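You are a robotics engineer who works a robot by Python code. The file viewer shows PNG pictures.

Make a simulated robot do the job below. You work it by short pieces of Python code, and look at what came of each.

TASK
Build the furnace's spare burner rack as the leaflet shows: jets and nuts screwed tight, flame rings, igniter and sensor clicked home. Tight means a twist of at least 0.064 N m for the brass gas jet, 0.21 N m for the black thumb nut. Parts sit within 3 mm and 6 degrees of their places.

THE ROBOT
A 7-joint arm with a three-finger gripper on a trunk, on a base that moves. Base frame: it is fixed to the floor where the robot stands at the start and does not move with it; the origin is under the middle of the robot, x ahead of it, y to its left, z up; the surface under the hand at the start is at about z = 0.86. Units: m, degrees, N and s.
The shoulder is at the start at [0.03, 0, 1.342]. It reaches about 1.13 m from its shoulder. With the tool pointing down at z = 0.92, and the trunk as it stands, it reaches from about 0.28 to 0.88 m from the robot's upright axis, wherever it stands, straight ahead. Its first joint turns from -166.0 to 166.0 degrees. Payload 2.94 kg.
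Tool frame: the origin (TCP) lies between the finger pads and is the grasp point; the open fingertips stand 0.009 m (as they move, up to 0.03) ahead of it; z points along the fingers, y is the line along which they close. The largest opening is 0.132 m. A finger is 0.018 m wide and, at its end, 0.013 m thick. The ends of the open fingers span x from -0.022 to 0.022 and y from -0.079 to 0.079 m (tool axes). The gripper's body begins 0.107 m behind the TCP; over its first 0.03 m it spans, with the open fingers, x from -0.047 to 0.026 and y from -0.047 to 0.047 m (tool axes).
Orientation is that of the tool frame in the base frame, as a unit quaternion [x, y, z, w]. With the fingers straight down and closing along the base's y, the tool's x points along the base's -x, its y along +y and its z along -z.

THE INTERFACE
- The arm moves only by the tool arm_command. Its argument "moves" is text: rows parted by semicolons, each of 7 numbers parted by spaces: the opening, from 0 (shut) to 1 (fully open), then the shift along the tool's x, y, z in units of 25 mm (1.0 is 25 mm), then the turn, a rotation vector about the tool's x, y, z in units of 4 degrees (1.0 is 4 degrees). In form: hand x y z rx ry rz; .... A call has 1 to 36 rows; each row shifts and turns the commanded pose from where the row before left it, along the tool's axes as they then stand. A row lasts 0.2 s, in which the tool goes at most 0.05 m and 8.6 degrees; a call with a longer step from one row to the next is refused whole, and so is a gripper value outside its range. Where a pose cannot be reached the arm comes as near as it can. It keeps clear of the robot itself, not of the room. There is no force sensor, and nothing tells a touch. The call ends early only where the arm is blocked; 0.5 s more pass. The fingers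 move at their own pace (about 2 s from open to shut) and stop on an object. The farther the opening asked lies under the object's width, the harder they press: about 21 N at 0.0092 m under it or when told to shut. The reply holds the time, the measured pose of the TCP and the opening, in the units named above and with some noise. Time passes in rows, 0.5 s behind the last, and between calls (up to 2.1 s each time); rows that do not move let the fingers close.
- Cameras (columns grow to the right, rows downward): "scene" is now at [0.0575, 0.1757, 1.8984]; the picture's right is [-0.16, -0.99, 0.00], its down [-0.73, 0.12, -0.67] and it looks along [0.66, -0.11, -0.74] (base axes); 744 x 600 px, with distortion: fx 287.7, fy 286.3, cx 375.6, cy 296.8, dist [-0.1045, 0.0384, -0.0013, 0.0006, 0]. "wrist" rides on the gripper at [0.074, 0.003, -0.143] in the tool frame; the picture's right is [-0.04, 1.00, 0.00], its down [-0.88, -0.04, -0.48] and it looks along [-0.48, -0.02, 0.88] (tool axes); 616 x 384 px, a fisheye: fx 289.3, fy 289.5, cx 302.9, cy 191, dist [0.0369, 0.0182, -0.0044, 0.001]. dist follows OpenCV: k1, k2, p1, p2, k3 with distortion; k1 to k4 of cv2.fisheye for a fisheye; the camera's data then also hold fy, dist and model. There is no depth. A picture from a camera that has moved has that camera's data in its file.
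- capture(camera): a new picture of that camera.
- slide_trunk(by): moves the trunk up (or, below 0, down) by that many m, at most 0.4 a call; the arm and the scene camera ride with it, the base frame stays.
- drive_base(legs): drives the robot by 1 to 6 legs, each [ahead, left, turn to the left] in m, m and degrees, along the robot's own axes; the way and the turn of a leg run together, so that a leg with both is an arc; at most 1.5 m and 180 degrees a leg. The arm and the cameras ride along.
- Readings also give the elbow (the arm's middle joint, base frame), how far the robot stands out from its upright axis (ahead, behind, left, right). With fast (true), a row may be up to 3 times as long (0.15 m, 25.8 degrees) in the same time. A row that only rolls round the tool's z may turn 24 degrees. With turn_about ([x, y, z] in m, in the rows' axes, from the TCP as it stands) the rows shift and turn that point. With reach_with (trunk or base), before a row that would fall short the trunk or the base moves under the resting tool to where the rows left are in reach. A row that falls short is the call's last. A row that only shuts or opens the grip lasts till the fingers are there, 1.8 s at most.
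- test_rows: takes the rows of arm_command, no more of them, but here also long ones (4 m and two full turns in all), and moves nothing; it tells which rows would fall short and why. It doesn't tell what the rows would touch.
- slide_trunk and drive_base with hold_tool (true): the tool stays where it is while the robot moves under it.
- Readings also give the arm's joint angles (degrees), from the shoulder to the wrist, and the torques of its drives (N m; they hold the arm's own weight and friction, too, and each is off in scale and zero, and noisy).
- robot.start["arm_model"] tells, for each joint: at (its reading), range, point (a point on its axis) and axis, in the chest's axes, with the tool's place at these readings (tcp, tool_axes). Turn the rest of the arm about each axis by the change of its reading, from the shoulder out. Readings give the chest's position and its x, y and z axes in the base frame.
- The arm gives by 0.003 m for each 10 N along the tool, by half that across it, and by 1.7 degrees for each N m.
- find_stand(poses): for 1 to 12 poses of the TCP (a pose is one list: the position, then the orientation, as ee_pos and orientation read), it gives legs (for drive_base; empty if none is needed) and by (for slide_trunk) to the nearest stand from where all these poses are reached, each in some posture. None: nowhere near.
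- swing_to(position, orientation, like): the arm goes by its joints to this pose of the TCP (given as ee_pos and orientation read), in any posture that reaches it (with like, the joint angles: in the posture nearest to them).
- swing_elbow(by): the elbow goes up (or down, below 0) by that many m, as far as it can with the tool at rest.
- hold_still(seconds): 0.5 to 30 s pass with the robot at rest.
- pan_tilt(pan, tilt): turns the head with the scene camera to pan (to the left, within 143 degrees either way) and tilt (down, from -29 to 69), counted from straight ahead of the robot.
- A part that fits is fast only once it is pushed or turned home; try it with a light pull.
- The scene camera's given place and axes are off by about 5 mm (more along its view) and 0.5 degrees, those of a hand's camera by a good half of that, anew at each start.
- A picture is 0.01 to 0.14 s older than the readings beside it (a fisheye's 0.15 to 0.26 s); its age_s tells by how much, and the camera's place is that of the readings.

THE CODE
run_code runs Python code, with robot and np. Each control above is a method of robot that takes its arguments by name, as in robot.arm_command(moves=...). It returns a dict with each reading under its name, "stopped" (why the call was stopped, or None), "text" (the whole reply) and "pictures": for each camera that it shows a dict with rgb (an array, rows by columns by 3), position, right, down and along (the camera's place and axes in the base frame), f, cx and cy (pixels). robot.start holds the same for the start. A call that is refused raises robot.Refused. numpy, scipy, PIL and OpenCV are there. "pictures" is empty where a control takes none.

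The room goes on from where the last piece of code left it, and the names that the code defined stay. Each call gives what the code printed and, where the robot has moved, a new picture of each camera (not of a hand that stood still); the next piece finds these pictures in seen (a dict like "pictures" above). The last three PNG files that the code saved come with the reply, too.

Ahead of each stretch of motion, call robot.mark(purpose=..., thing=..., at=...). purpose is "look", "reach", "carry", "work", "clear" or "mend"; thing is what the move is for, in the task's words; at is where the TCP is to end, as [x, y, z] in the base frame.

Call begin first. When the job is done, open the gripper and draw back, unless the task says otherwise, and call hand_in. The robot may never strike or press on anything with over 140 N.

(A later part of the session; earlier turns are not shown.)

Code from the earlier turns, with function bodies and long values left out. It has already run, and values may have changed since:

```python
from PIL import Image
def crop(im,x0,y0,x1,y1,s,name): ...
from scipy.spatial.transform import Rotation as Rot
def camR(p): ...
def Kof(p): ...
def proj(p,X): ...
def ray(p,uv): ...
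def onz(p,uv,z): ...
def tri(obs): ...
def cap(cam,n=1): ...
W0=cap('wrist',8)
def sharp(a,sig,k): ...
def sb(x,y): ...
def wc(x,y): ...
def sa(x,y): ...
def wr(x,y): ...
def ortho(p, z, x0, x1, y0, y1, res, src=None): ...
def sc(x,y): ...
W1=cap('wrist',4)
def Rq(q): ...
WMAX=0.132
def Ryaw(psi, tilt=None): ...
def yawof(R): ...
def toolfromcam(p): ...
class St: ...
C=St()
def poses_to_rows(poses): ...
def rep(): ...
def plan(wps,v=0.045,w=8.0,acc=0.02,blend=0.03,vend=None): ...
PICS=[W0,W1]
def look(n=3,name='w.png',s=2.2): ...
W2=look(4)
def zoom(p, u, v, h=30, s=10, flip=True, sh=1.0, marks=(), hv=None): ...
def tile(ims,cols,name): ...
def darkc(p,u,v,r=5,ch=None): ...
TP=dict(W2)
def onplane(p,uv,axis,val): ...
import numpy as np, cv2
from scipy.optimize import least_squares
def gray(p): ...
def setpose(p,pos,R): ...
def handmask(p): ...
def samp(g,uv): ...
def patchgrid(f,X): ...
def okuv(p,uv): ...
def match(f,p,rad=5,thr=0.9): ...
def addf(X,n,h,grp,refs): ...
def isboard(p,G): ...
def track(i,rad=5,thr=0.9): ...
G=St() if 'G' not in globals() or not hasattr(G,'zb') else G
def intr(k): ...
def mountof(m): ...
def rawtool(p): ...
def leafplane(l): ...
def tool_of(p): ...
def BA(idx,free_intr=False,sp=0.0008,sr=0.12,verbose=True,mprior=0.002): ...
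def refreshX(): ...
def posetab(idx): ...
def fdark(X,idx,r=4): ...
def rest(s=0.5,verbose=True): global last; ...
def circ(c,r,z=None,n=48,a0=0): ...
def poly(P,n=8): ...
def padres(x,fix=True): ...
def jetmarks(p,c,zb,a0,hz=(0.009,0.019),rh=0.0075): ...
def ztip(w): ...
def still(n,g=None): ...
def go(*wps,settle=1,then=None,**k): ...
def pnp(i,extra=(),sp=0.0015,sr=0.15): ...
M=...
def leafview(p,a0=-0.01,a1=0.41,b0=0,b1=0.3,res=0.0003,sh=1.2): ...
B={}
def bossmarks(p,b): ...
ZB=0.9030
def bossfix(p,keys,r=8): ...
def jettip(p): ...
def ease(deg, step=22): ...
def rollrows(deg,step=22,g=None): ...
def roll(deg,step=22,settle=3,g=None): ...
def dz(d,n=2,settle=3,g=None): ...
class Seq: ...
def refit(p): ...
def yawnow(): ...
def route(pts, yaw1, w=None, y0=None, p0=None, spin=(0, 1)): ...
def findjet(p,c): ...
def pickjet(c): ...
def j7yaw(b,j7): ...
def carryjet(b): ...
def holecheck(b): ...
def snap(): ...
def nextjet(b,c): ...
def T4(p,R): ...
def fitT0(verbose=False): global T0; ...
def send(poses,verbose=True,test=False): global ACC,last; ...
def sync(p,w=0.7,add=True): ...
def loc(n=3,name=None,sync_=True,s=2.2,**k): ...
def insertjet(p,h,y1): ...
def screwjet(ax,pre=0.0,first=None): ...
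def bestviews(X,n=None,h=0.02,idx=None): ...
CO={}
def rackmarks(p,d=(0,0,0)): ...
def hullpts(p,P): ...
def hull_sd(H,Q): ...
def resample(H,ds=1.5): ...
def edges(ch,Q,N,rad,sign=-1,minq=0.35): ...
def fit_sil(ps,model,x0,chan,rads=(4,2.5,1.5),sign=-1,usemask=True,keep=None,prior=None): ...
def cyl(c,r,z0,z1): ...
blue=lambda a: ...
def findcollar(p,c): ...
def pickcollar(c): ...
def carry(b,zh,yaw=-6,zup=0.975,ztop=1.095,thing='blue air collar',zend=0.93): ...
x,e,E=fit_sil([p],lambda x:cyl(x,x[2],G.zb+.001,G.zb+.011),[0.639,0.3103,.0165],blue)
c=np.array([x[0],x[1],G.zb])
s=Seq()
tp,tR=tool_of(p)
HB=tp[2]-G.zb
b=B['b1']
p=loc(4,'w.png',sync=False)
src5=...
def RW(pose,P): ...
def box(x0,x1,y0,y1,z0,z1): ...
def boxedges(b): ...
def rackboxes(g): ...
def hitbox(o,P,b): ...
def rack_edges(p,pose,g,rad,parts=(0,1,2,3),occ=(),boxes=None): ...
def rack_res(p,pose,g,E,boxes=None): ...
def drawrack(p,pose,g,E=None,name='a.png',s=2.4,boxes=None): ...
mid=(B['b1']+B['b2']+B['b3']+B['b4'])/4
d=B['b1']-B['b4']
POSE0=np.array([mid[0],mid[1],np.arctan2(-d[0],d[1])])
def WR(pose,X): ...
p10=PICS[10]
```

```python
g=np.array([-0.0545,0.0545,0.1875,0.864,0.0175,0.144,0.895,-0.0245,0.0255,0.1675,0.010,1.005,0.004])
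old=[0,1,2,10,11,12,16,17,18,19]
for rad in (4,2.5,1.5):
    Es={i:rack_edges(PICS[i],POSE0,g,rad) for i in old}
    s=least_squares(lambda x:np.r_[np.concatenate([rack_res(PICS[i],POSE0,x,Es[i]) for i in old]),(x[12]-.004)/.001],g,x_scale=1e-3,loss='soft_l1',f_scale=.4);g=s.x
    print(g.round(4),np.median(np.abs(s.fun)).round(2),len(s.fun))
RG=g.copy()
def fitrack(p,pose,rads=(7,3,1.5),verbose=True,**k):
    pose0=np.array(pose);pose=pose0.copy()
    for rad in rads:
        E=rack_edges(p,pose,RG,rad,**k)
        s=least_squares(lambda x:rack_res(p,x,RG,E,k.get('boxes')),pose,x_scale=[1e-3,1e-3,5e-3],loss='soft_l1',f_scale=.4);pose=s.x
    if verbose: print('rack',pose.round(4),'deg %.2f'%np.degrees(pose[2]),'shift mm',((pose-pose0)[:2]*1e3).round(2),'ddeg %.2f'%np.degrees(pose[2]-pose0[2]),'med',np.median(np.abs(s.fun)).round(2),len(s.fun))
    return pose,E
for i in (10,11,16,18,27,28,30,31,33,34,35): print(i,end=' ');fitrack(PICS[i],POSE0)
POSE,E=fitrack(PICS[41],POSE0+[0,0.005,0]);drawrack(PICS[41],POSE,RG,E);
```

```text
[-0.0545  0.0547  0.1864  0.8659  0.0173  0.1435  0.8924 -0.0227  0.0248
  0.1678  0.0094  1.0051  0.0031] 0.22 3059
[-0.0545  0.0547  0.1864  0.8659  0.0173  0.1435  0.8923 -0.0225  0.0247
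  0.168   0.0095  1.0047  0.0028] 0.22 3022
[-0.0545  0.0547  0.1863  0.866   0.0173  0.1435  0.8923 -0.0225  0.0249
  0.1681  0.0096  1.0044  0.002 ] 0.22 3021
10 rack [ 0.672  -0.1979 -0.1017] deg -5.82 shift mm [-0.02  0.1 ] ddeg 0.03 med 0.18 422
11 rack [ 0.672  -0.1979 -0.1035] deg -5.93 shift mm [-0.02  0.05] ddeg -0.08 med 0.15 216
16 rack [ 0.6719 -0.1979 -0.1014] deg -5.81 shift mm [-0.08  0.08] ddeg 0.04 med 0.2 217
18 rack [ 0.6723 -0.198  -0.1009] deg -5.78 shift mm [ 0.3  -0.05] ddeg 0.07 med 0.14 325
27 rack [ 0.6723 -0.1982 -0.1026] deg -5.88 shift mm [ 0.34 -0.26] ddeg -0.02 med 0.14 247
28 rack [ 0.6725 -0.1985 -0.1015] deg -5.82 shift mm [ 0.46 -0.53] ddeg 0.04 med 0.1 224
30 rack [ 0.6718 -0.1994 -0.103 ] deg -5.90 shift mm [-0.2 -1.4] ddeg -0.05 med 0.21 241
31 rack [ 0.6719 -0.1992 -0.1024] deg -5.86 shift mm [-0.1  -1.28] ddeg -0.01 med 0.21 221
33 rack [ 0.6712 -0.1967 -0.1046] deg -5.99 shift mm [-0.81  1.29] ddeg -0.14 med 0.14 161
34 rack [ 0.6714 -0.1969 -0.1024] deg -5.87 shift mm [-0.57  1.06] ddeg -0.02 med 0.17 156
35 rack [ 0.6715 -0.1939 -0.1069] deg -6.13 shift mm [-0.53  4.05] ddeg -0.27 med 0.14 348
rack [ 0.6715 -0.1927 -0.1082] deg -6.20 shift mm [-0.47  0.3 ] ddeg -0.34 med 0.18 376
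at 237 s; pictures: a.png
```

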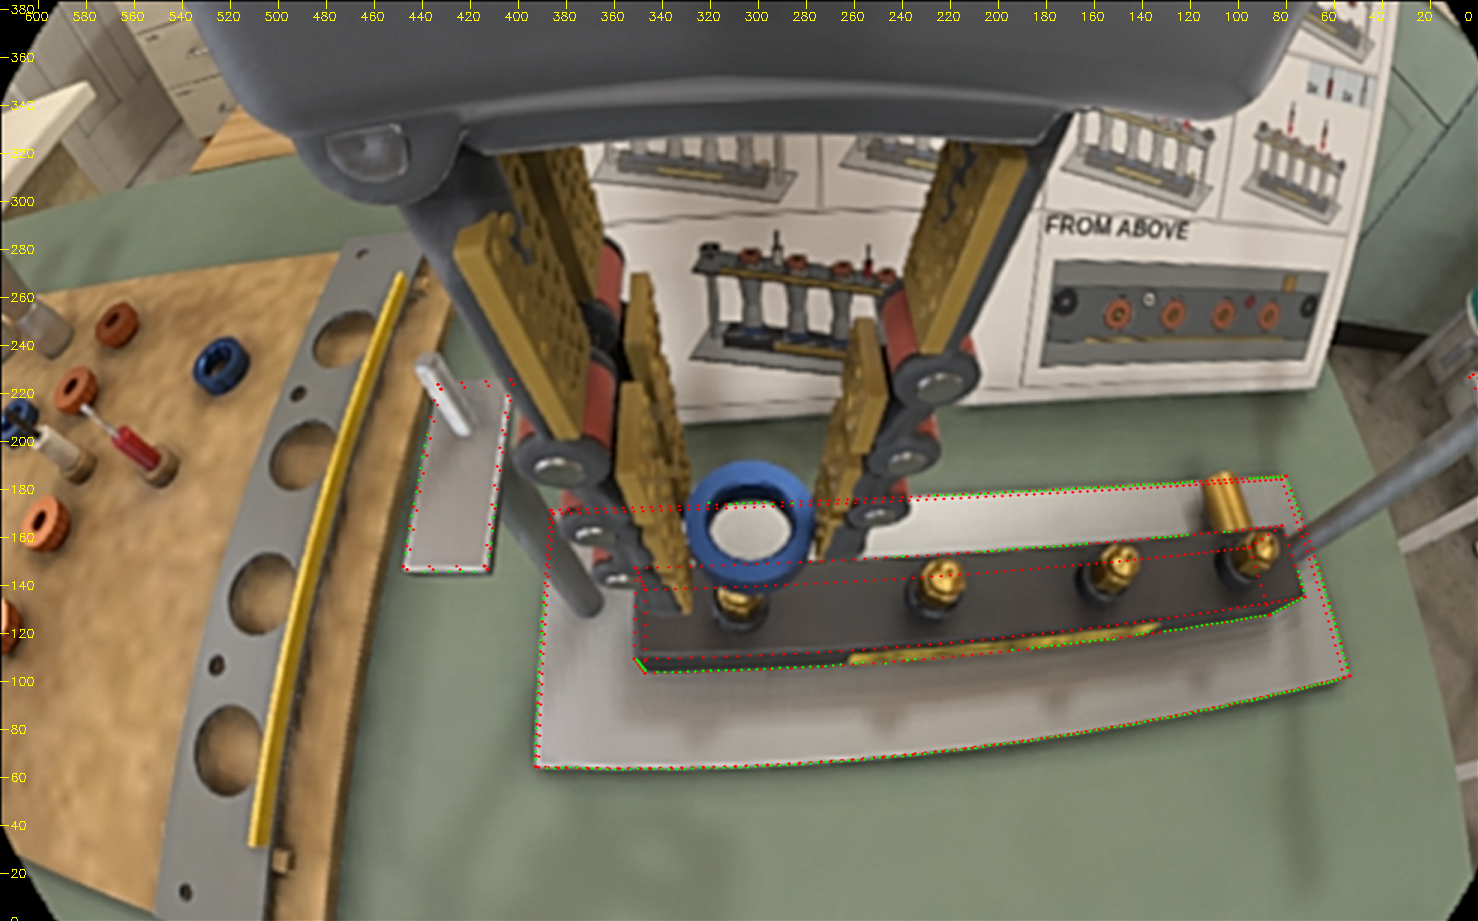

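```python
BY=[0.105,0.035,-0.035,-0.105]
def boss(k,z=ZB): return RW(POSE,[0,BY[k],z])[0]
def TPof(p):
    T=dict(TP);T['f32']=p['f32'];T['w']=p['w'];T.pop('mask',None);T.pop('g',None);return T
def heldcollar(p):
    T=TPof(p);x,e,E=fit_sil([T],lambda x:cyl(x,x[2],HB-.011,HB-.001),[0,0,.017],blue,usemask=False,keep=lambda p,e,N:np.abs(N[:,0])<0.93);print('held',(x*1e3).round(2),round(e,2));return np.array([x[0],x[1],0])
off=heldcollar(PICS[41]);YAW=-6
def over(k,off,z,yaw=None):
    t=boss(k)-Ryaw(YAW if yaw is None else yaw)@off;return [t[0],t[1],z]
Seq().path([(over(0,off,0.965),YAW),(over(0,off,0.9065+HB),YAW)],v=0.02,acc=0.007).run(settle=3)
def ringcheck(k,off):
    global POSE
    p=loc(3,None,sync=False);POSE,E=fitrack(p,POSE,rads=(3,1.5));tp,tR=tool_of(p);bb=boss(k)
    d=tR.T@(bb-tp)-off;print('boss minus part, tool mm',(d*1e3).round(2))
    u=proj(p,boss(k,0.9215))[0];o=darkc(p,*u,3);print('jet tip px',o.round(2),'model',u.round(2))
    tile([zoom(p,303,165,38,9,marks=[(proj(p,boss(k,0.9215)),(255,0,0)),(proj(p,circ(bb,.0098)),(0,255,255))])],1,'a.png');return p,d
p,d=ringcheck(0,off)
```

```text
held [-0.77  0.18 17.16] 0.07
t 238.8 cmd [ 0.6821 -0.0884  0.94  ] yaw -6.0 | err mm [-0.7  0.8 -0.4] deg [ 0.    0.   -0.19] w 0.0326 
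   q [31.0, 40.0, 33.5, 73.7, 0.0, 32.5, -34.0] tau [0.87, -41.14, -18.51, -4.24, 0.13, 0.34, 0.14] trunk 0.134
pic 42 {'board': 20, 'leaf': 14} (34, np.float64(0.19)) 42: [-1.5  0.5  0.7][ 0.02 -0.04  0.05] | [0.4 1.2 0.8][-0.11  0.07 -0.05] | [-0.3  1.9  0.4][-0.11  0.07 -0.24] | 
rack [ 0.6716 -0.1927 -0.1084] deg -6.21 shift mm [ 0.05 -0.06] ddeg -0.01 med 0.22 353
boss minus part, tool mm [-0.62 -1.88 37.41]
jet tip px [299.51 171.99] model [300.23 171.16]
at 239 s; pictures: scene, wrist, a.png
```

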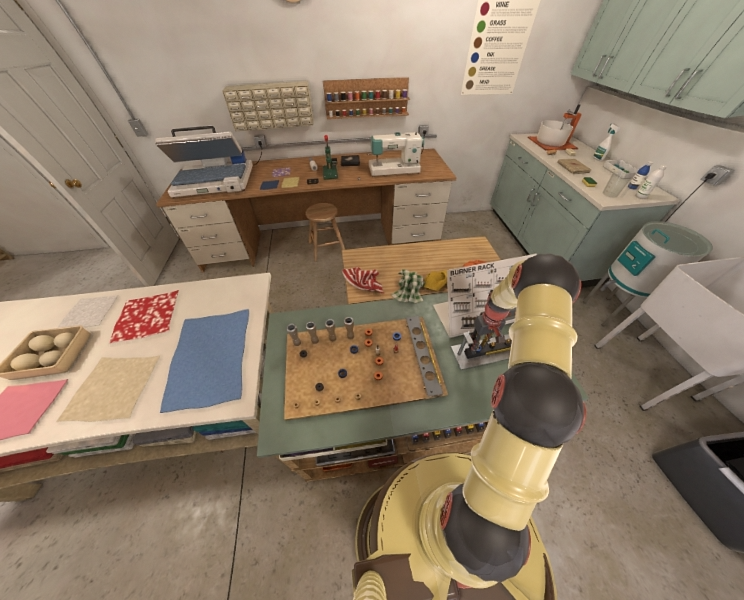

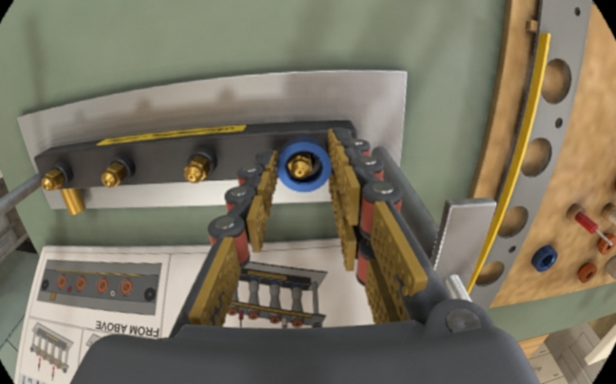

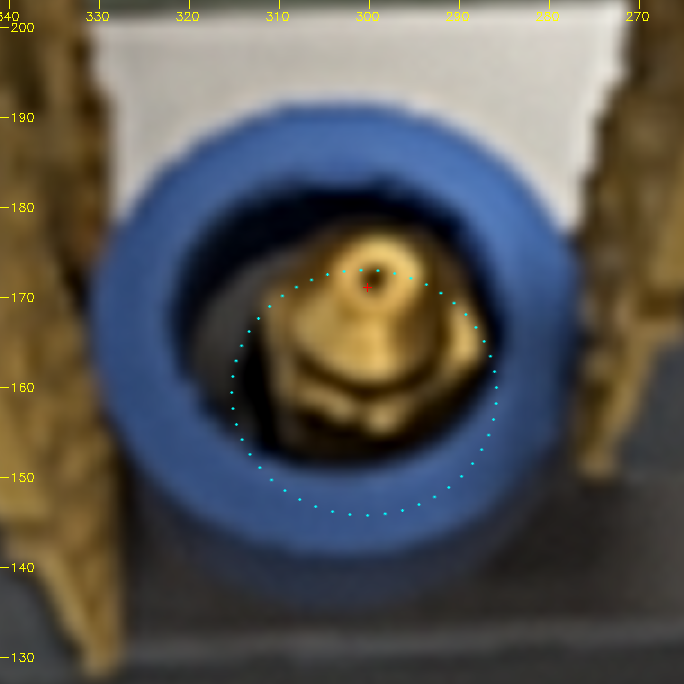

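```python
def seatcollar(p,d,zb=0.8925):
    sync(p,1.0);R=Ryaw(YAW);t=C.p+R@np.array([d[0],d[1],0])
    s=Seq();s.path([([t[0],t[1],0.9045+HB],YAW),([t[0],t[1],zb+HB],YAW)],v=0.005,acc=0.004,blend=0.001).run(settle=3)
    q_=loc(2,None,sync=False);tp,tR=tool_of(q_);print('collar bottom z',round(tp[2]-HB,4));heldcollar(q_)
    tile([zoom(q_,303,165,38,9)],1,'a.png');return q_
q_=seatcollar(p,np.array([-0.00085,-0.0022]))
```

```text
tool [ 0.6818 -0.0864  0.9404] resid mm [-0.6  1.   0.6] deg [-0.1   0.06 -0.23]
t 240.5 cmd [ 0.6824 -0.0887  0.926 ] yaw -6.0 | err mm [ 0.3 -1.2  2. ] deg [-0.11  0.01 -0.19] w 0.0326 
   q [31.1, 41.7, 33.5, 72.5, 0.1, 32.0, -34.2] tau [0.47, -38.62, -17.79, -2.91, 0.2, 0.14, 0.08] trunk 0.134
pic 43 {'board': 14, 'leaf': 11} (25, np.float64(0.14)) 43: [0.4 0.6 0.9][ 0.03 -0.06  0.05] | [ 0.1  1.5 -0.9][-0.   -0.01 -0.02] | [0.3 0.3 1.2][-0.12  0.   -0.2 ] | 
collar bottom z 0.8937
held [-1.98  0.3  15.8 ] 0.27
at 241 s; pictures: scene, wrist, a.png
```

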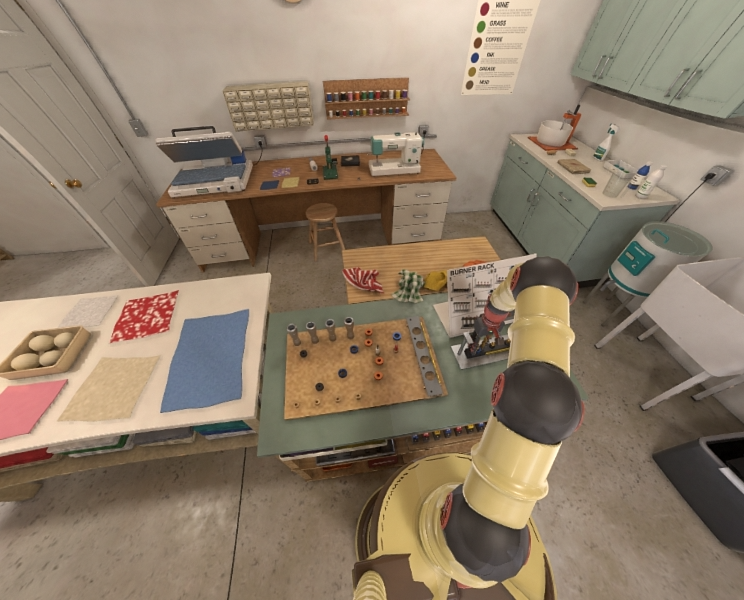

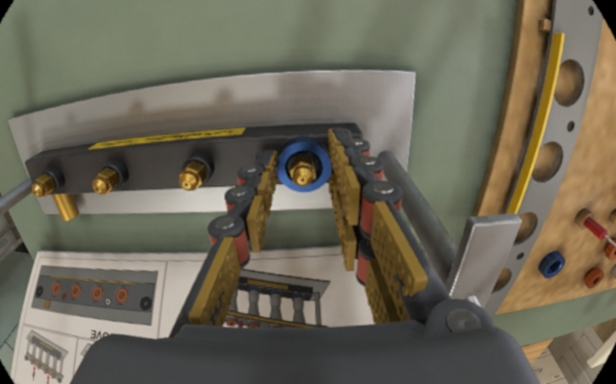

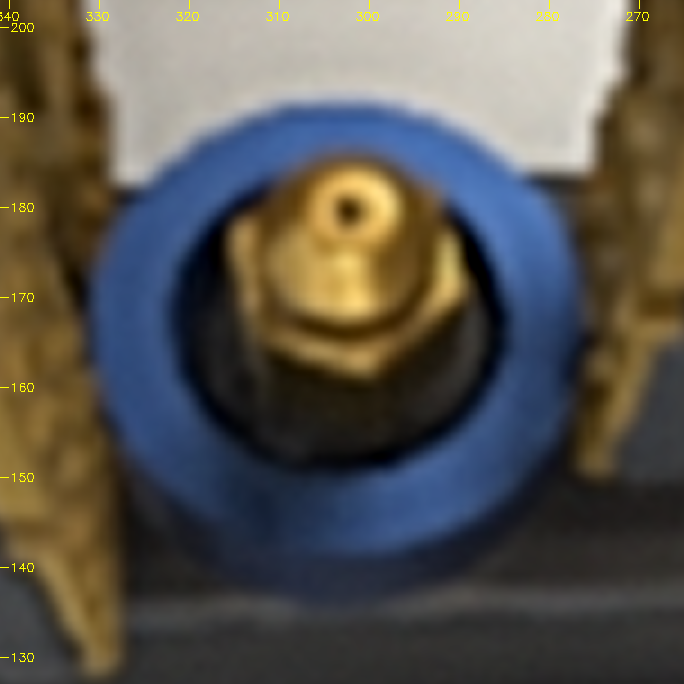

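```python
for nm,uv,z in (('o1',(351,150.5),.885),('o2',(339.5,195.5),.885),('o3',(357,247),.885),('o4',(350,272),.885),('ign',(337.5,215),.875),('sen',(284.5,216.5),.875)): print(nm,onz(W2,uv,z).round(3))
def leave(k,c,zh,wopen,wnext,thing,tnext,yaw=-6,ztop=1.095,zend=0.903):
    b=C.p.copy()
    robot.mark(purpose='clear',thing=thing,at=[b[0],b[1],1.04])
    y0=yawnow();s=Seq().grip(wopen)
    robot.mark(purpose='reach',thing=tnext,at=[c[0],c[1],zend])
    wp=route([(b[0],b[1],1.04),(b[0]+.005,max(b[1],-0.12),ztop),(0.5*(0.68+c[0]),0.08,ztop),(c[0],c[1]-0.01,zh+0.05),(c[0],c[1],zh)],yaw,y0=y0)
    wp=[wp[0]]+[(a,b_,wnext) for a,b_,_ in wp[1:]]
    s.path(wp,w=8.3,blend=0.04).run(settle=3)
def findcollar(p,c):
    x,e,E=fit_sil([p],lambda x:cyl(x,x[2],G.zb+.001,G.zb+.011),[*c[:2],.017],blue);X=np.array([x[0],x[1],G.zb]);print('collar',x.round(4),round(e,2),'shift',((X-c)*1e3).round(1))
    u=proj(p,X)[0];tile([zoom(p,u[0],u[1],40,6,marks=[(proj(p,cyl(x,x[2],G.zb+.001,G.zb+.011)),(0,255,0))])],1,'a.png');return X
sync(q_,0.0,add=False)
leave(0,CO['c2'],0.95,0.044,0.052,'blue air collar','blue air collar')
p=loc(3,None,sync=False);sync(p,0.3);c=findcollar(p,CO['c2'])
```

```text
o1 [[0.709 0.318 0.885]]
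o2 [[0.769 0.295 0.885]]
o3 [[0.861 0.309 0.885]]
o4 [[0.911 0.293 0.885]]
ign [[0.805 0.288 0.875]]
sen [[0.793 0.214 0.875]]
  tool [ 0.6828 -0.0884  0.9271] resid mm [-0.2  1.3  1.8] deg [-0.12  0.   -0.2 ]
t 246.5 cmd [0.7646 0.4447 0.95  ] yaw -6.0 | err mm [ 1.9 -0.8  0.4] deg [-0.23 -0.1  -0.19] w 0.0524 
   q [-21.2, 32.5, 37.7, 81.7, -0.3, 27.7, 18.5] tau [0.37, -39.01, -18.37, -2.67, 0.24, 0.15, 0.09] trunk 0.134
pic 44 {'board': 56} (56, np.float64(0.27)) 44: [0.  1.9 1.1][ 0.08 -0.03  0.13] | [ 0.6  1.3 -0.5][-0.02  0.01 -0.02] | [ 2.5  0.6 -0.1][-0.25 -0.1  -0.2 ] | 
  tool [0.7671 0.4452 0.9499] resid mm [ 2.1  0.5 -0.1] deg [-0.25 -0.09 -0.17]
collar [0.7654 0.4444 0.0165] 0.27 shift [ 0.9 -0.3  0. ]
at 247 s; pictures: scene, wrist, a.png
```

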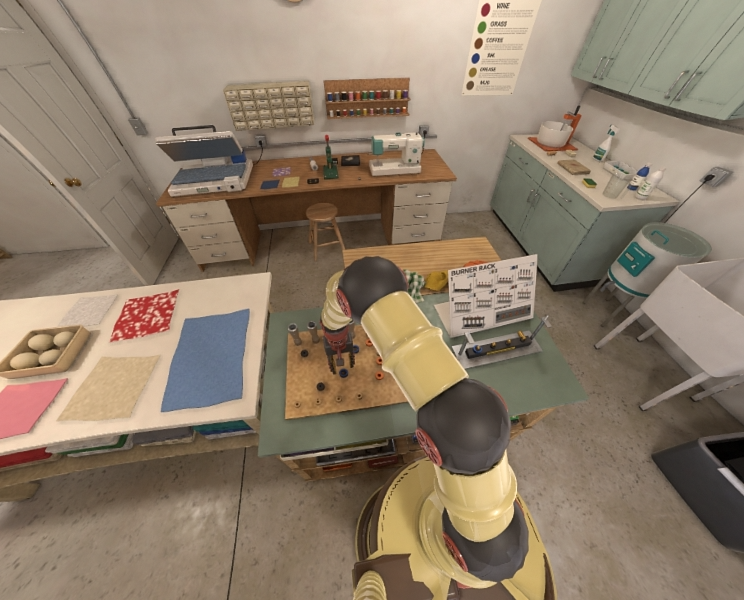

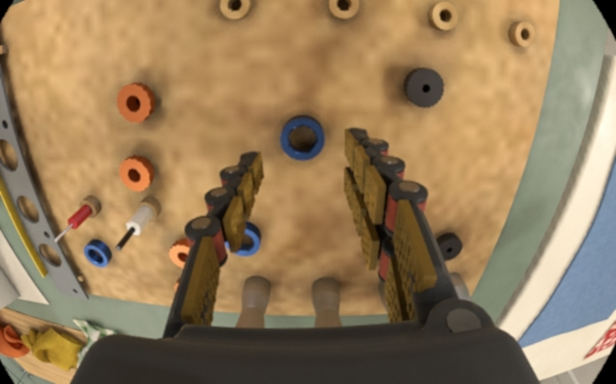

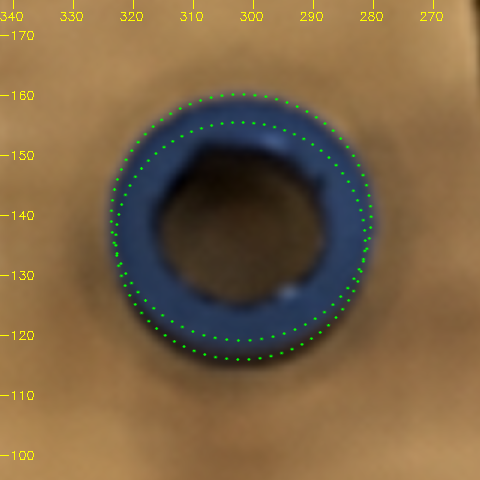

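```python
import inspect
def plan(wps,v=0.045,w=8.0,acc=0.02,blend=0.03,dec=None):
    dec=dec or acc
    P=[C.p.copy()];Rs=[C.R.copy()];Gs=[C.g]
    for wp in wps:
        P.append(np.array(wp[0],float));o=wp[1] if len(wp)>1 else None
        Rs.append(Rs[-1] if o is None else (Ryaw(o) if np.isscalar(o) else o))
        Gs.append(Gs[-1] if len(wp)<3 or wp[2] is None else wp[2]/WMAX)
    n=len(P)-1;rv=[Rot.from_matrix(Rs[i].T@Rs[i+1]).as_rotvec() for i in range(n)]
    L=[max(np.linalg.norm(P[i+1]-P[i]),np.degrees(np.linalg.norm(rv[i]))/w*v,1e-6) for i in range(n)];cum=np.r_[0,np.cumsum(L)]
    def lin(s):
        i=min(np.searchsorted(cum,s,'right')-1,n-1);u=(s-cum[i])/L[i]
        return P[i]+u*(P[i+1]-P[i]),Rs[i]@Rot.from_rotvec(rv[i]*u).as_matrix(),Gs[i+1]
    def at(s):
        p,R,g=lin(s)
        for k in range(1,n):
            b=min(blend,L[k-1]*.5,L[k]*.5)
            if abs(s-cum[k])<b:
                u=(s-cum[k]+b)/(2*b);a=lin(cum[k]-b)[0];c=lin(cum[k]+b)[0];p=(1-u)**2*a+2*u*(1-u)*P[k]+u*u*c
        return p,R,g
    T=cum[-1];vm=min(v,np.sqrt(2*T/(1/acc+1/dec)));ta=vm/acc;td=vm/dec;tt=T/vm+(ta+td)/2;N=max(1,int(np.ceil(tt-1e-6)));out=[]
    for k in range(1,N+1):
        t=k/N*tt;s=.5*acc*t*t if t<ta else (T-.5*dec*(tt-t)**2 if t>tt-td else .5*acc*ta*ta+vm*(t-ta));out.append(at(min(s,T)))
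    out[-1]=(P[-1],Rs[-1],Gs[-1]);return out
def pickcollar(c):
    global HB
    r=Seq().path([([c[0],c[1],0.925],-6),([c[0],c[1],G.zb+0.0327],-6)],v=0.025,acc=0.009,dec=0.006).grip(0.028).run()
    assert 0.031<r['width']<0.0345,'width'
    q_=loc(2,None,sync=False);HB=tool_of(q_)[0][2]-G.zb;print('HB',HB);return heldcollar(q_)
def carry(b,zh,yaw=-6,zup=0.975,ztop=1.095,thing='blue air collar',zend=0.93,dec=0.006):
    robot.mark(purpose='carry',thing=thing,at=[b[0],b[1],zend])
    wp=route([(C.p[0],C.p[1],zup),(0.5*(b[0]+C.p[0]) if C.p[1]>0.25 else C.p[0]-0.06,0.09,ztop),(b[0],max(b[1],-0.12),ztop)]+([(b[0],b[1],1.04)] if b[1]<-0.15 else [])+[(b[0],b[1],zh)],yaw,spin=(0.06,1))
    Seq().path(wp,w=8.3,acc=0.014,dec=dec,blend=0.04).run(settle=3)
off=pickcollar(c)
sync(PICS[-1],0.0)
carry(over(1,off,0),0.916+HB)
p,d=ringcheck(1,off)
```

```text
t 249.3 cmd [0.7654 0.4444 0.9025] yaw -6.0 | err mm [-1.3 -1.1 -0. ] deg [ 0.11 -0.01 -0.31] w 0.0328 
   q [-21.1, 37.4, 38.9, 78.9, 0.5, 24.4, 17.7] tau [0.48, -38.94, -18.41, -2.97, 0.13, 0.28, 0.19] trunk 0.134
pic 45 {'board': 46} (46, np.float64(0.28)) 45: [0.5 0.5 0.4][-0.09 -0.02  0.2 ] | [ 0.4  0.9 -0.5][-0.06  0.02  0.13] | [-0.9 -0.3 -0.5][ 0.06  0.02 -0.18] | 
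HB 0.03220824891644869
held [-1.86  0.42 15.87] 0.39
  tool [0.7645 0.4442 0.902 ] resid mm [-0.3 -0.1 -0.4] deg [ 0.06  0.01 -0.18]
t 255.6 cmd [ 0.6735 -0.1582  0.9482] yaw -6.0 | err mm [-1.3  0.8  0.2] deg [ 0.11 -0.01 -0.31] w 0.0328 
   q [36.2, 44.3, 30.5, 67.0, 0.4, 38.0, -39.6] tau [0.86, -43.61, -20.33, -4.68, 0.24, 0.3, 0.14] trunk 0.134
pic 46 {'board': 4, 'leaf': 5} (9, np.float64(0.27)) 46: [0.8 0.1 0.5][ 0.1  -0.08  0.02] | [ 0.7 -0.1  0.3][ 0.07 -0.04  0.08] | [-0.6  0.6  0.5][ 0.18 -0.04 -0.23] | 
rack [ 0.6716 -0.1927 -0.1083] deg -6.21 shift mm [ 0.02 -0.  ] ddeg 0.01 med 0.23 351
boss minus part, tool mm [-0.63 -0.72 45.74]
jet tip px [302.65 167.69] model [302.81 167.27]
at 256 s; pictures: scene, wrist, a.png
```

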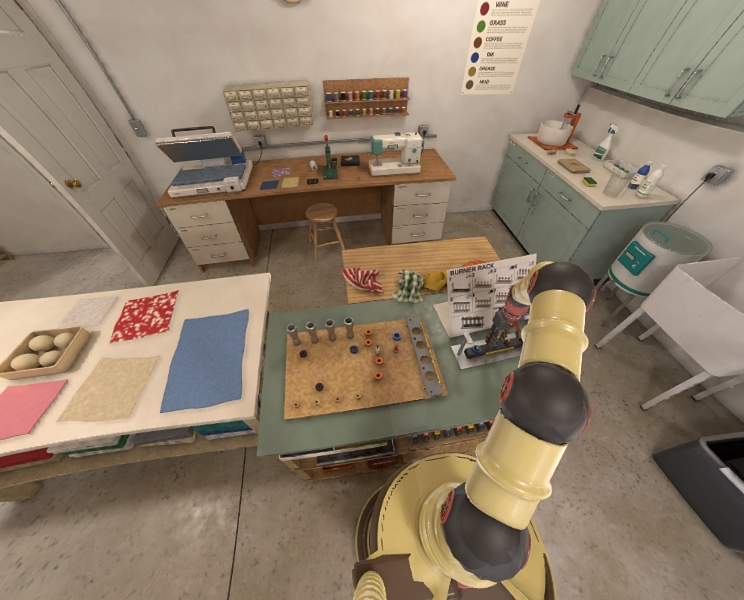

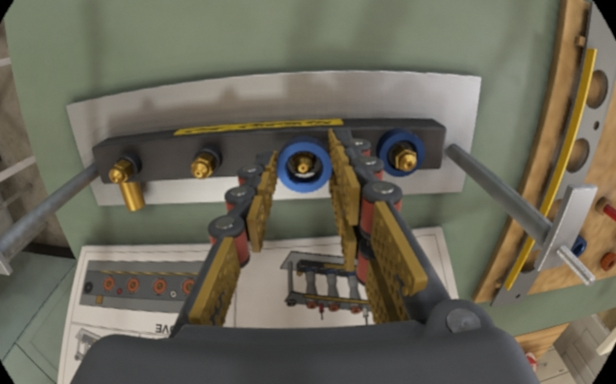

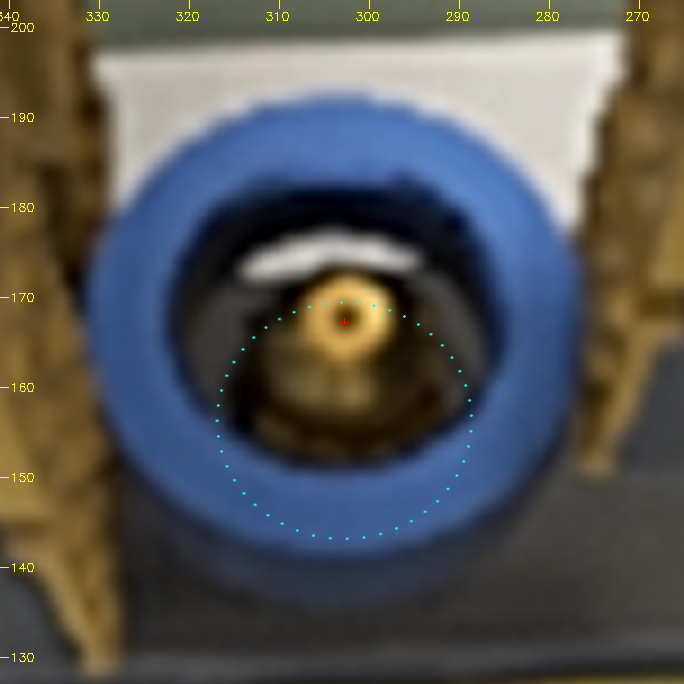

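```python
def heldcollar(p):
    T=TPof(p);x,e,E=fit_sil([T],lambda x:cyl(x,.0171,HB-.011,HB-.001),[-.0005,0.0003],blue,usemask=False,keep=lambda p,e,N:N[:,1]>0.35);print('held',(x*1e3).round(2),round(e,2));return np.array([x[0],x[1],0])
off=heldcollar(p);tp,tR=tool_of(p);d=tR.T@(boss(1)-tp)-off;print(d*1e3)
q_=seatcollar(p,d+[-0.0002,-0.0001,0],zb=0.8930)
```

```text
held [-0.23  0.46] 0.09
[-2.25948132 -0.75331605 45.73820539]
  tool [ 0.6729 -0.1575  0.9487] resid mm [-0.5  0.6  0.5] deg [ 0.19 -0.04 -0.22]
t 257.7 cmd [ 0.6753 -0.1586  0.9252] yaw -6.0 | err mm [-1.1 -0.5  0.4] deg [ 0.11 -0.12 -0.31] w 0.0328 
   q [36.2, 46.7, 30.7, 65.6, 0.4, 36.7, -39.5] tau [0.51, -43.2, -17.86, -3.16, 0.04, 0.97, 0.2] trunk 0.134
pic 47 {'leaf': 4} (4, np.float64(0.19)) 47: [0.8 1.2 1. ][ 0.09 -0.04 -0.05] | [0.4 1.2 0.6][0.04 0.03 0.08] | [-0.6  0.7  1. ][ 0.15 -0.09 -0.23] | 
collar bottom z 0.894
held [-0.31  0.32] 0.16
at 258 s; pictures: scene, wrist, a.png
```

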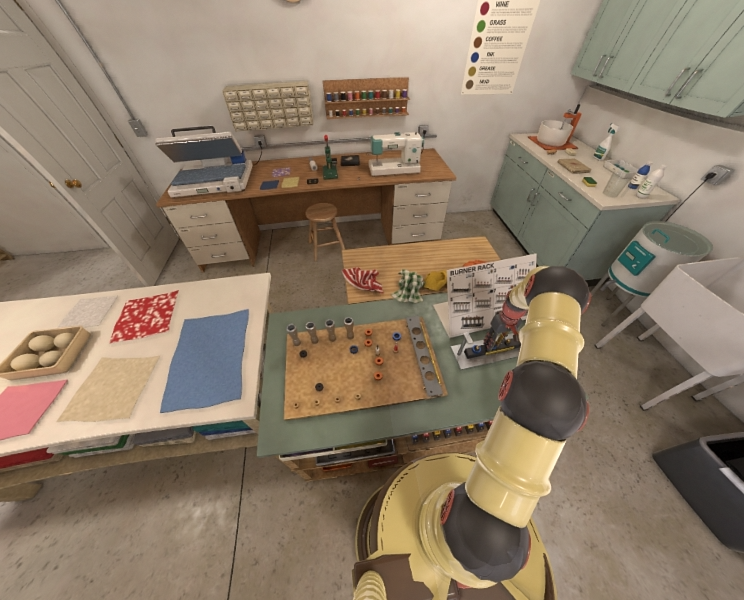

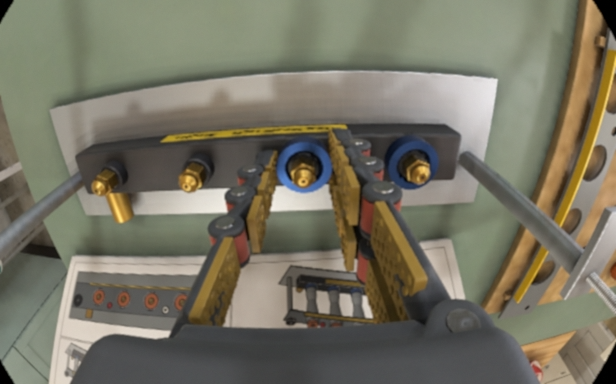

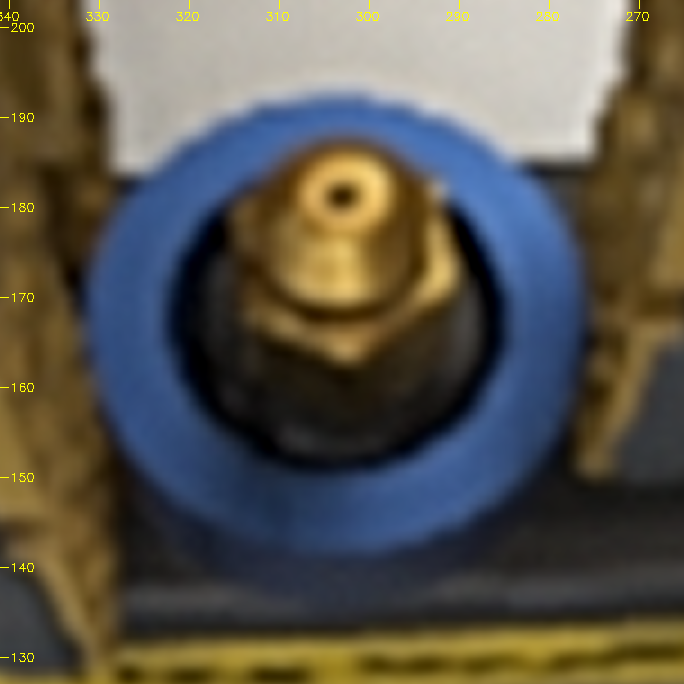

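```python
def leave(c,zh,wopen,wnext,thing,tnext,yaw=-6,ztop=1.095,zend=0.903,zup=1.04):
    b=C.p.copy()
    robot.mark(purpose='clear',thing=thing,at=[b[0],b[1],zup])
    y0=yawnow();s=Seq().grip(wopen)
    robot.mark(purpose='reach',thing=tnext,at=[c[0],c[1],zend])
    wp=route([(b[0],b[1],zup),(b[0]+.005,max(b[1],-0.12)+.001,ztop),(min(0.5*(0.68+c[0]),0.76),0.08,ztop),(c[0],c[1]-0.005,zh+0.06),(c[0],c[1],zh)],yaw,y0=y0)
    wp=[wp[0]]+[(a,b_,wnext) for a,b_,_ in wp[1:]]
    s.path(wp,w=8.3,blend=0.04,dec=0.008).run(settle=3)
sync(q_,0.0,add=False)
leave(CO['c3'],0.95,0.044,0.052,'blue air collar','blue air collar')
p=loc(3,None,sync=False);sync(p,0.3);c=findcollar(p,CO['c3'])
```

```text
tool [ 0.6746 -0.1579  0.9262] resid mm [-1.1  1.3  1.5] deg [ 0.15 -0.09 -0.23]
t 264.3 cmd [0.8537 0.3736 0.95  ] yaw -6.0 | err mm [0.8 1.4 1.7] deg [-0.01 -0.11 -0.31] w 0.0525 
   q [-13.7, 41.4, 32.3, 70.0, 0.2, 35.8, 10.5] tau [1.04, -42.09, -18.69, -3.84, 0.01, 0.09, 0.17] trunk 0.134
pic 48 {'board': 46} (46, np.float64(0.36)) 48: [ 0.2 -0.5  1.7][ 0.02  0.03 -0.02] | [-0.2  1.1 -0.8][-0.06  0.    0.12] | [0.6 2.6 0.9][-0.07 -0.11 -0.19] | 
  tool [0.8543 0.3761 0.9509] resid mm [0.6 2.4 0.8] deg [-0.07 -0.09 -0.2 ]
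collar [0.8548 0.3736 0.0164] 0.36 shift [ 1.2 -0.   0. ]
at 264 s; pictures: scene, wrist, a.png
```

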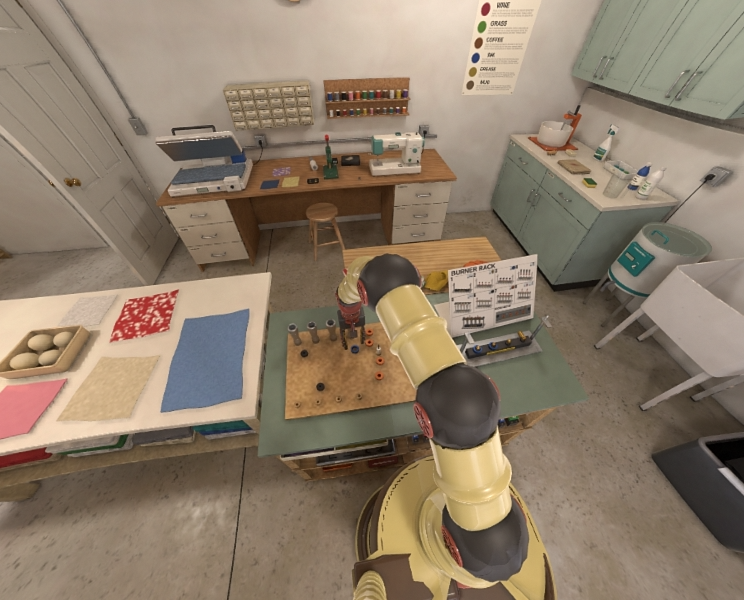

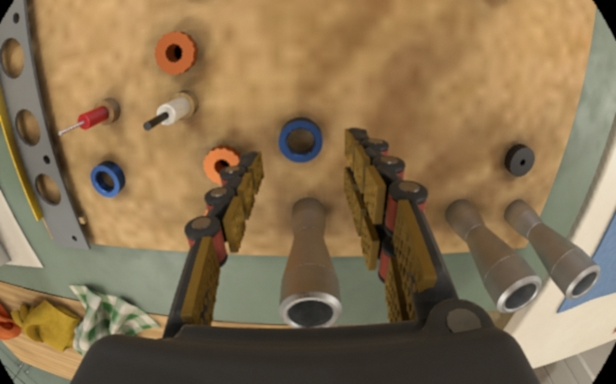

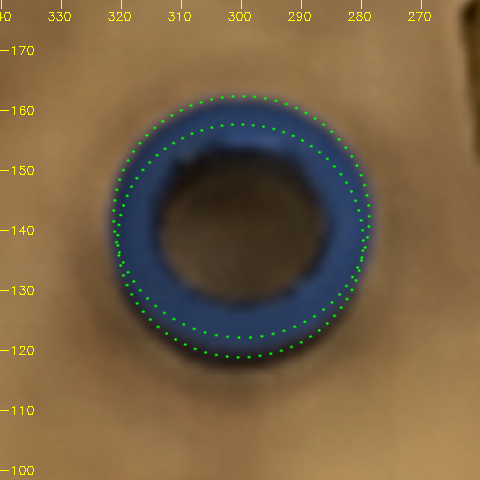

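```python
p48=PICS[48]
o={48:darkc(p48,310,311,14)}
print(tri([(p48,(519.5,297)),(W2,(504.5,302.5))]),tri([(p48,(583,284)),(W2,(538,296))]))
tile([zoom(p48,310,262,45,6,hv=75),zoom(p48,495,258,60,6,hv=75),zoom(W2,505,280,50,6,hv=75)],3,'a.png')
```

```text
(array([0.96261213, 0.5280464 , 0.97412494]), [array([-0.36, -0.8 ]), array([0.18, 0.39])]) (array([0.95278575, 0.58168157, 0.9881098 ]), [array([-0.15, -0.43]), array([0.07, 0.22])])
at 264 s; pictures: none, as the robot has not moved
```

```python
ims=[zoom(p48,310,262,45,5,hv=75),zoom(p48,495,258,60,5,hv=75),zoom(W2,505,280,50,5,hv=75)]
tile(ims,3,'b.png');import os;print(os.listdir('.'))
```

```text
['now.json', '.link', '.new', 'a.png', '.mark', 'c.png', 'w.png', '.shown', 'printed.txt', 'pics', 'b.png']
at 264 s; pictures: b.png
```

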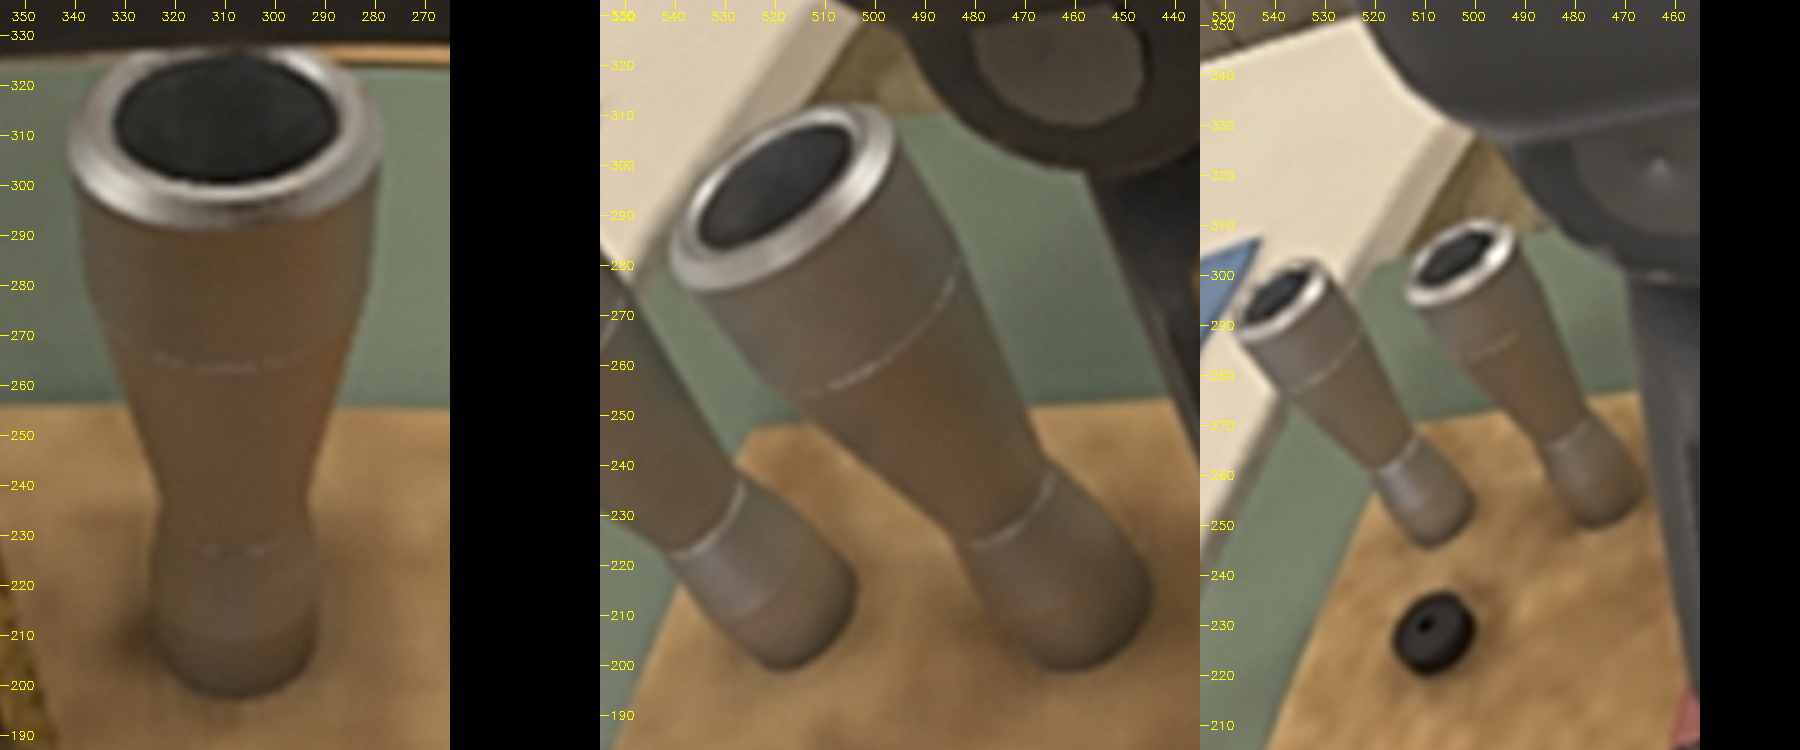

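```python
def trid(X,idx,r):
    for it in range(2):
        ob=[]
        for i in idx:
            q_=PICS[i];u=proj(q_,X)[0];rr=int(max(4,min(np.ptp(proj(q_,circ(X,r)),axis=0).max()/2,24)))
            ob.append((q_,darkc(q_,*u,rr)))
        X,e=tri(ob)
    return X,e
TU={}
TU['t1']=tri([(p48,(583,284)),(W2,(538,296)),(W0,wc(1008,882)),(W1,(592.5,240.5))]);print(TU['t1'])
TU['t2']=tri([(p48,(519.8,295.5)),(W2,(504.3,302.3)),(W0,wc(935,893)),(W1,(572,246.5))]);print(TU['t2'])
print(onz(p48,(310,313.5),0.983),onz(W0,[wc(775,917),wc(862,905)],0.983))
```

```text
(array([0.95259187, 0.58096726, 0.98614359]), [array([-2.12, -2.07]), array([-0.89, -0.63]), array([ 0.2 , -0.06]), array([1.31, 1.23])])
(array([0.95536825, 0.52347318, 0.97704593]), [array([-0.69, -1.42]), array([-0.12, -0.16]), array([0.03, 0.19]), array([0.34, 0.36])])
[[0.92493626 0.36971723 0.983     ]] [[0.92333405 0.3676056  0.983     ]
 [0.93480024 0.4408409  0.983     ]]
at 264 s; pictures: none, as the robot has not moved
```

```python
off=pickcollar(c-[0.0003,0,0])
sync(PICS[-1],0.0)
carry(over(2,off,0),0.916+HB,zup=1.0)
p,d=ringcheck(2,off);off=heldcollar(p);tp,tR=tool_of(p);d=tR.T@(boss(2)-tp)-off;print(d*1e3)
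```

```text
t 267.4 cmd [0.8545 0.3736 0.9025] yaw -6.0 | err mm [-0.8 -0.5 -0.1] deg [ 0.01  0.11 -0.3 ] w 0.0327 
   q [-13.5, 46.4, 32.9, 67.1, 0.0, 33.3, 10.5] tau [0.93, -44.13, -18.99, -4.02, 0.14, 0.27, 0.15] trunk 0.134
pic 49 {'board': 36} (36, np.float64(0.52)) 49: [-1.1 -0.2  1.1][-0.05 -0.05  0.06] | [-0.1 -0.2  0.1][-0.16 -0.04  0.08] | [-0.9 -0.6  0. ][-0.15  0.07 -0.22] | 
HB 0.03272338858868051
held [-0.48  0.02] 0.05
  tool [0.8536 0.3729 0.9025] resid mm [-0.7  0.1  0.2] deg [-0.15  0.07 -0.22]
t 273.9 cmd [ 0.6673 -0.2275  0.9487] yaw -6.0 | err mm [ 1.1 -1.2 -0.3] deg [ 0.12  0.11 -0.3 ] w 0.0327 
   q [40.3, 51.1, 26.5, 58.6, 0.1, 43.6, -43.4] tau [0.34, -46.54, -21.02, -4.9, -0.05, 0.35, 0.16] trunk 0.134
pic 50 {'board': 3, 'leaf': 5} (8, np.float64(0.12)) 50: [ 0.2 -0.1  0.4][-0.01 -0.01  0.11] | [-1.9  1.7 -0.7][-0.11 -0.06  0.1 ] | [-0.8  0.5 -1.1][ 0.01  0.05 -0.2 ] | 
rack [ 0.6716 -0.1931 -0.1083] deg -6.21 shift mm [ 0.02 -0.43] ddeg -0.00 med 0.31 366
boss minus part, tool mm [-0.99 -0.81 44.65]
jet tip px [301.81 166.79] model [301.85 166.48]
held [-0.33  0.09] 0.06
[-1.1477275  -0.88107346 44.65412513]
at 274 s; pictures: scene, wrist, a.png
```

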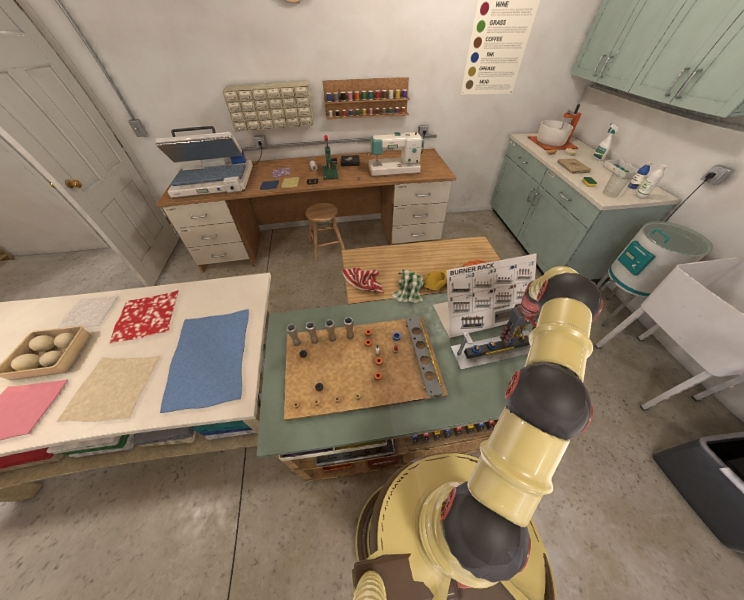

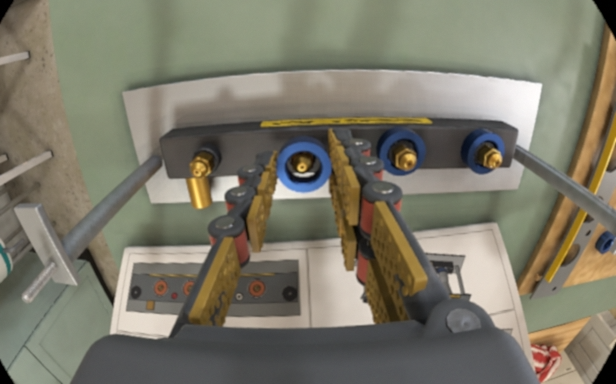

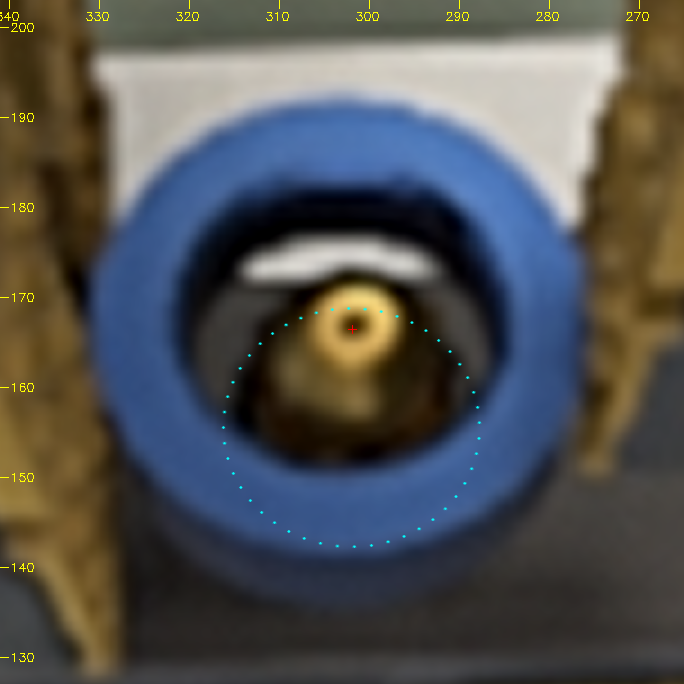

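```python
q_=seatcollar(p,d+[-0.0002,0,0],zb=0.8930)
```

```text
tool [ 0.6665 -0.227   0.9477] resid mm [-0.7  0.4 -0.9] deg [ 0.    0.05 -0.19]
t 275.7 cmd [ 0.6677 -0.228   0.9257] yaw -6.0 | err mm [ 0.3 -1.1  0.5] deg [ 0.12  0.11 -0.3 ] w 0.0327 
   q [40.4, 53.4, 26.5, 57.1, 0.1, 42.8, -43.4] tau [0.15, -46.61, -20.56, -5.36, 0.16, 0.26, 0.15] trunk 0.134
pic 51 {'board': 3, 'leaf': 3} (6, np.float64(0.1)) 51: [0.7 0.6 0.4][ 0.   -0.02  0.03] | [ 0.1  1.2 -0.3][-0.08 -0.06  0.15] | [0.3 0.2 0.2][ 0.04  0.05 -0.16] | 
collar bottom z 0.8932
held [-0.38  0.  ] 0.09
at 276 s; pictures: scene, wrist, a.png
```

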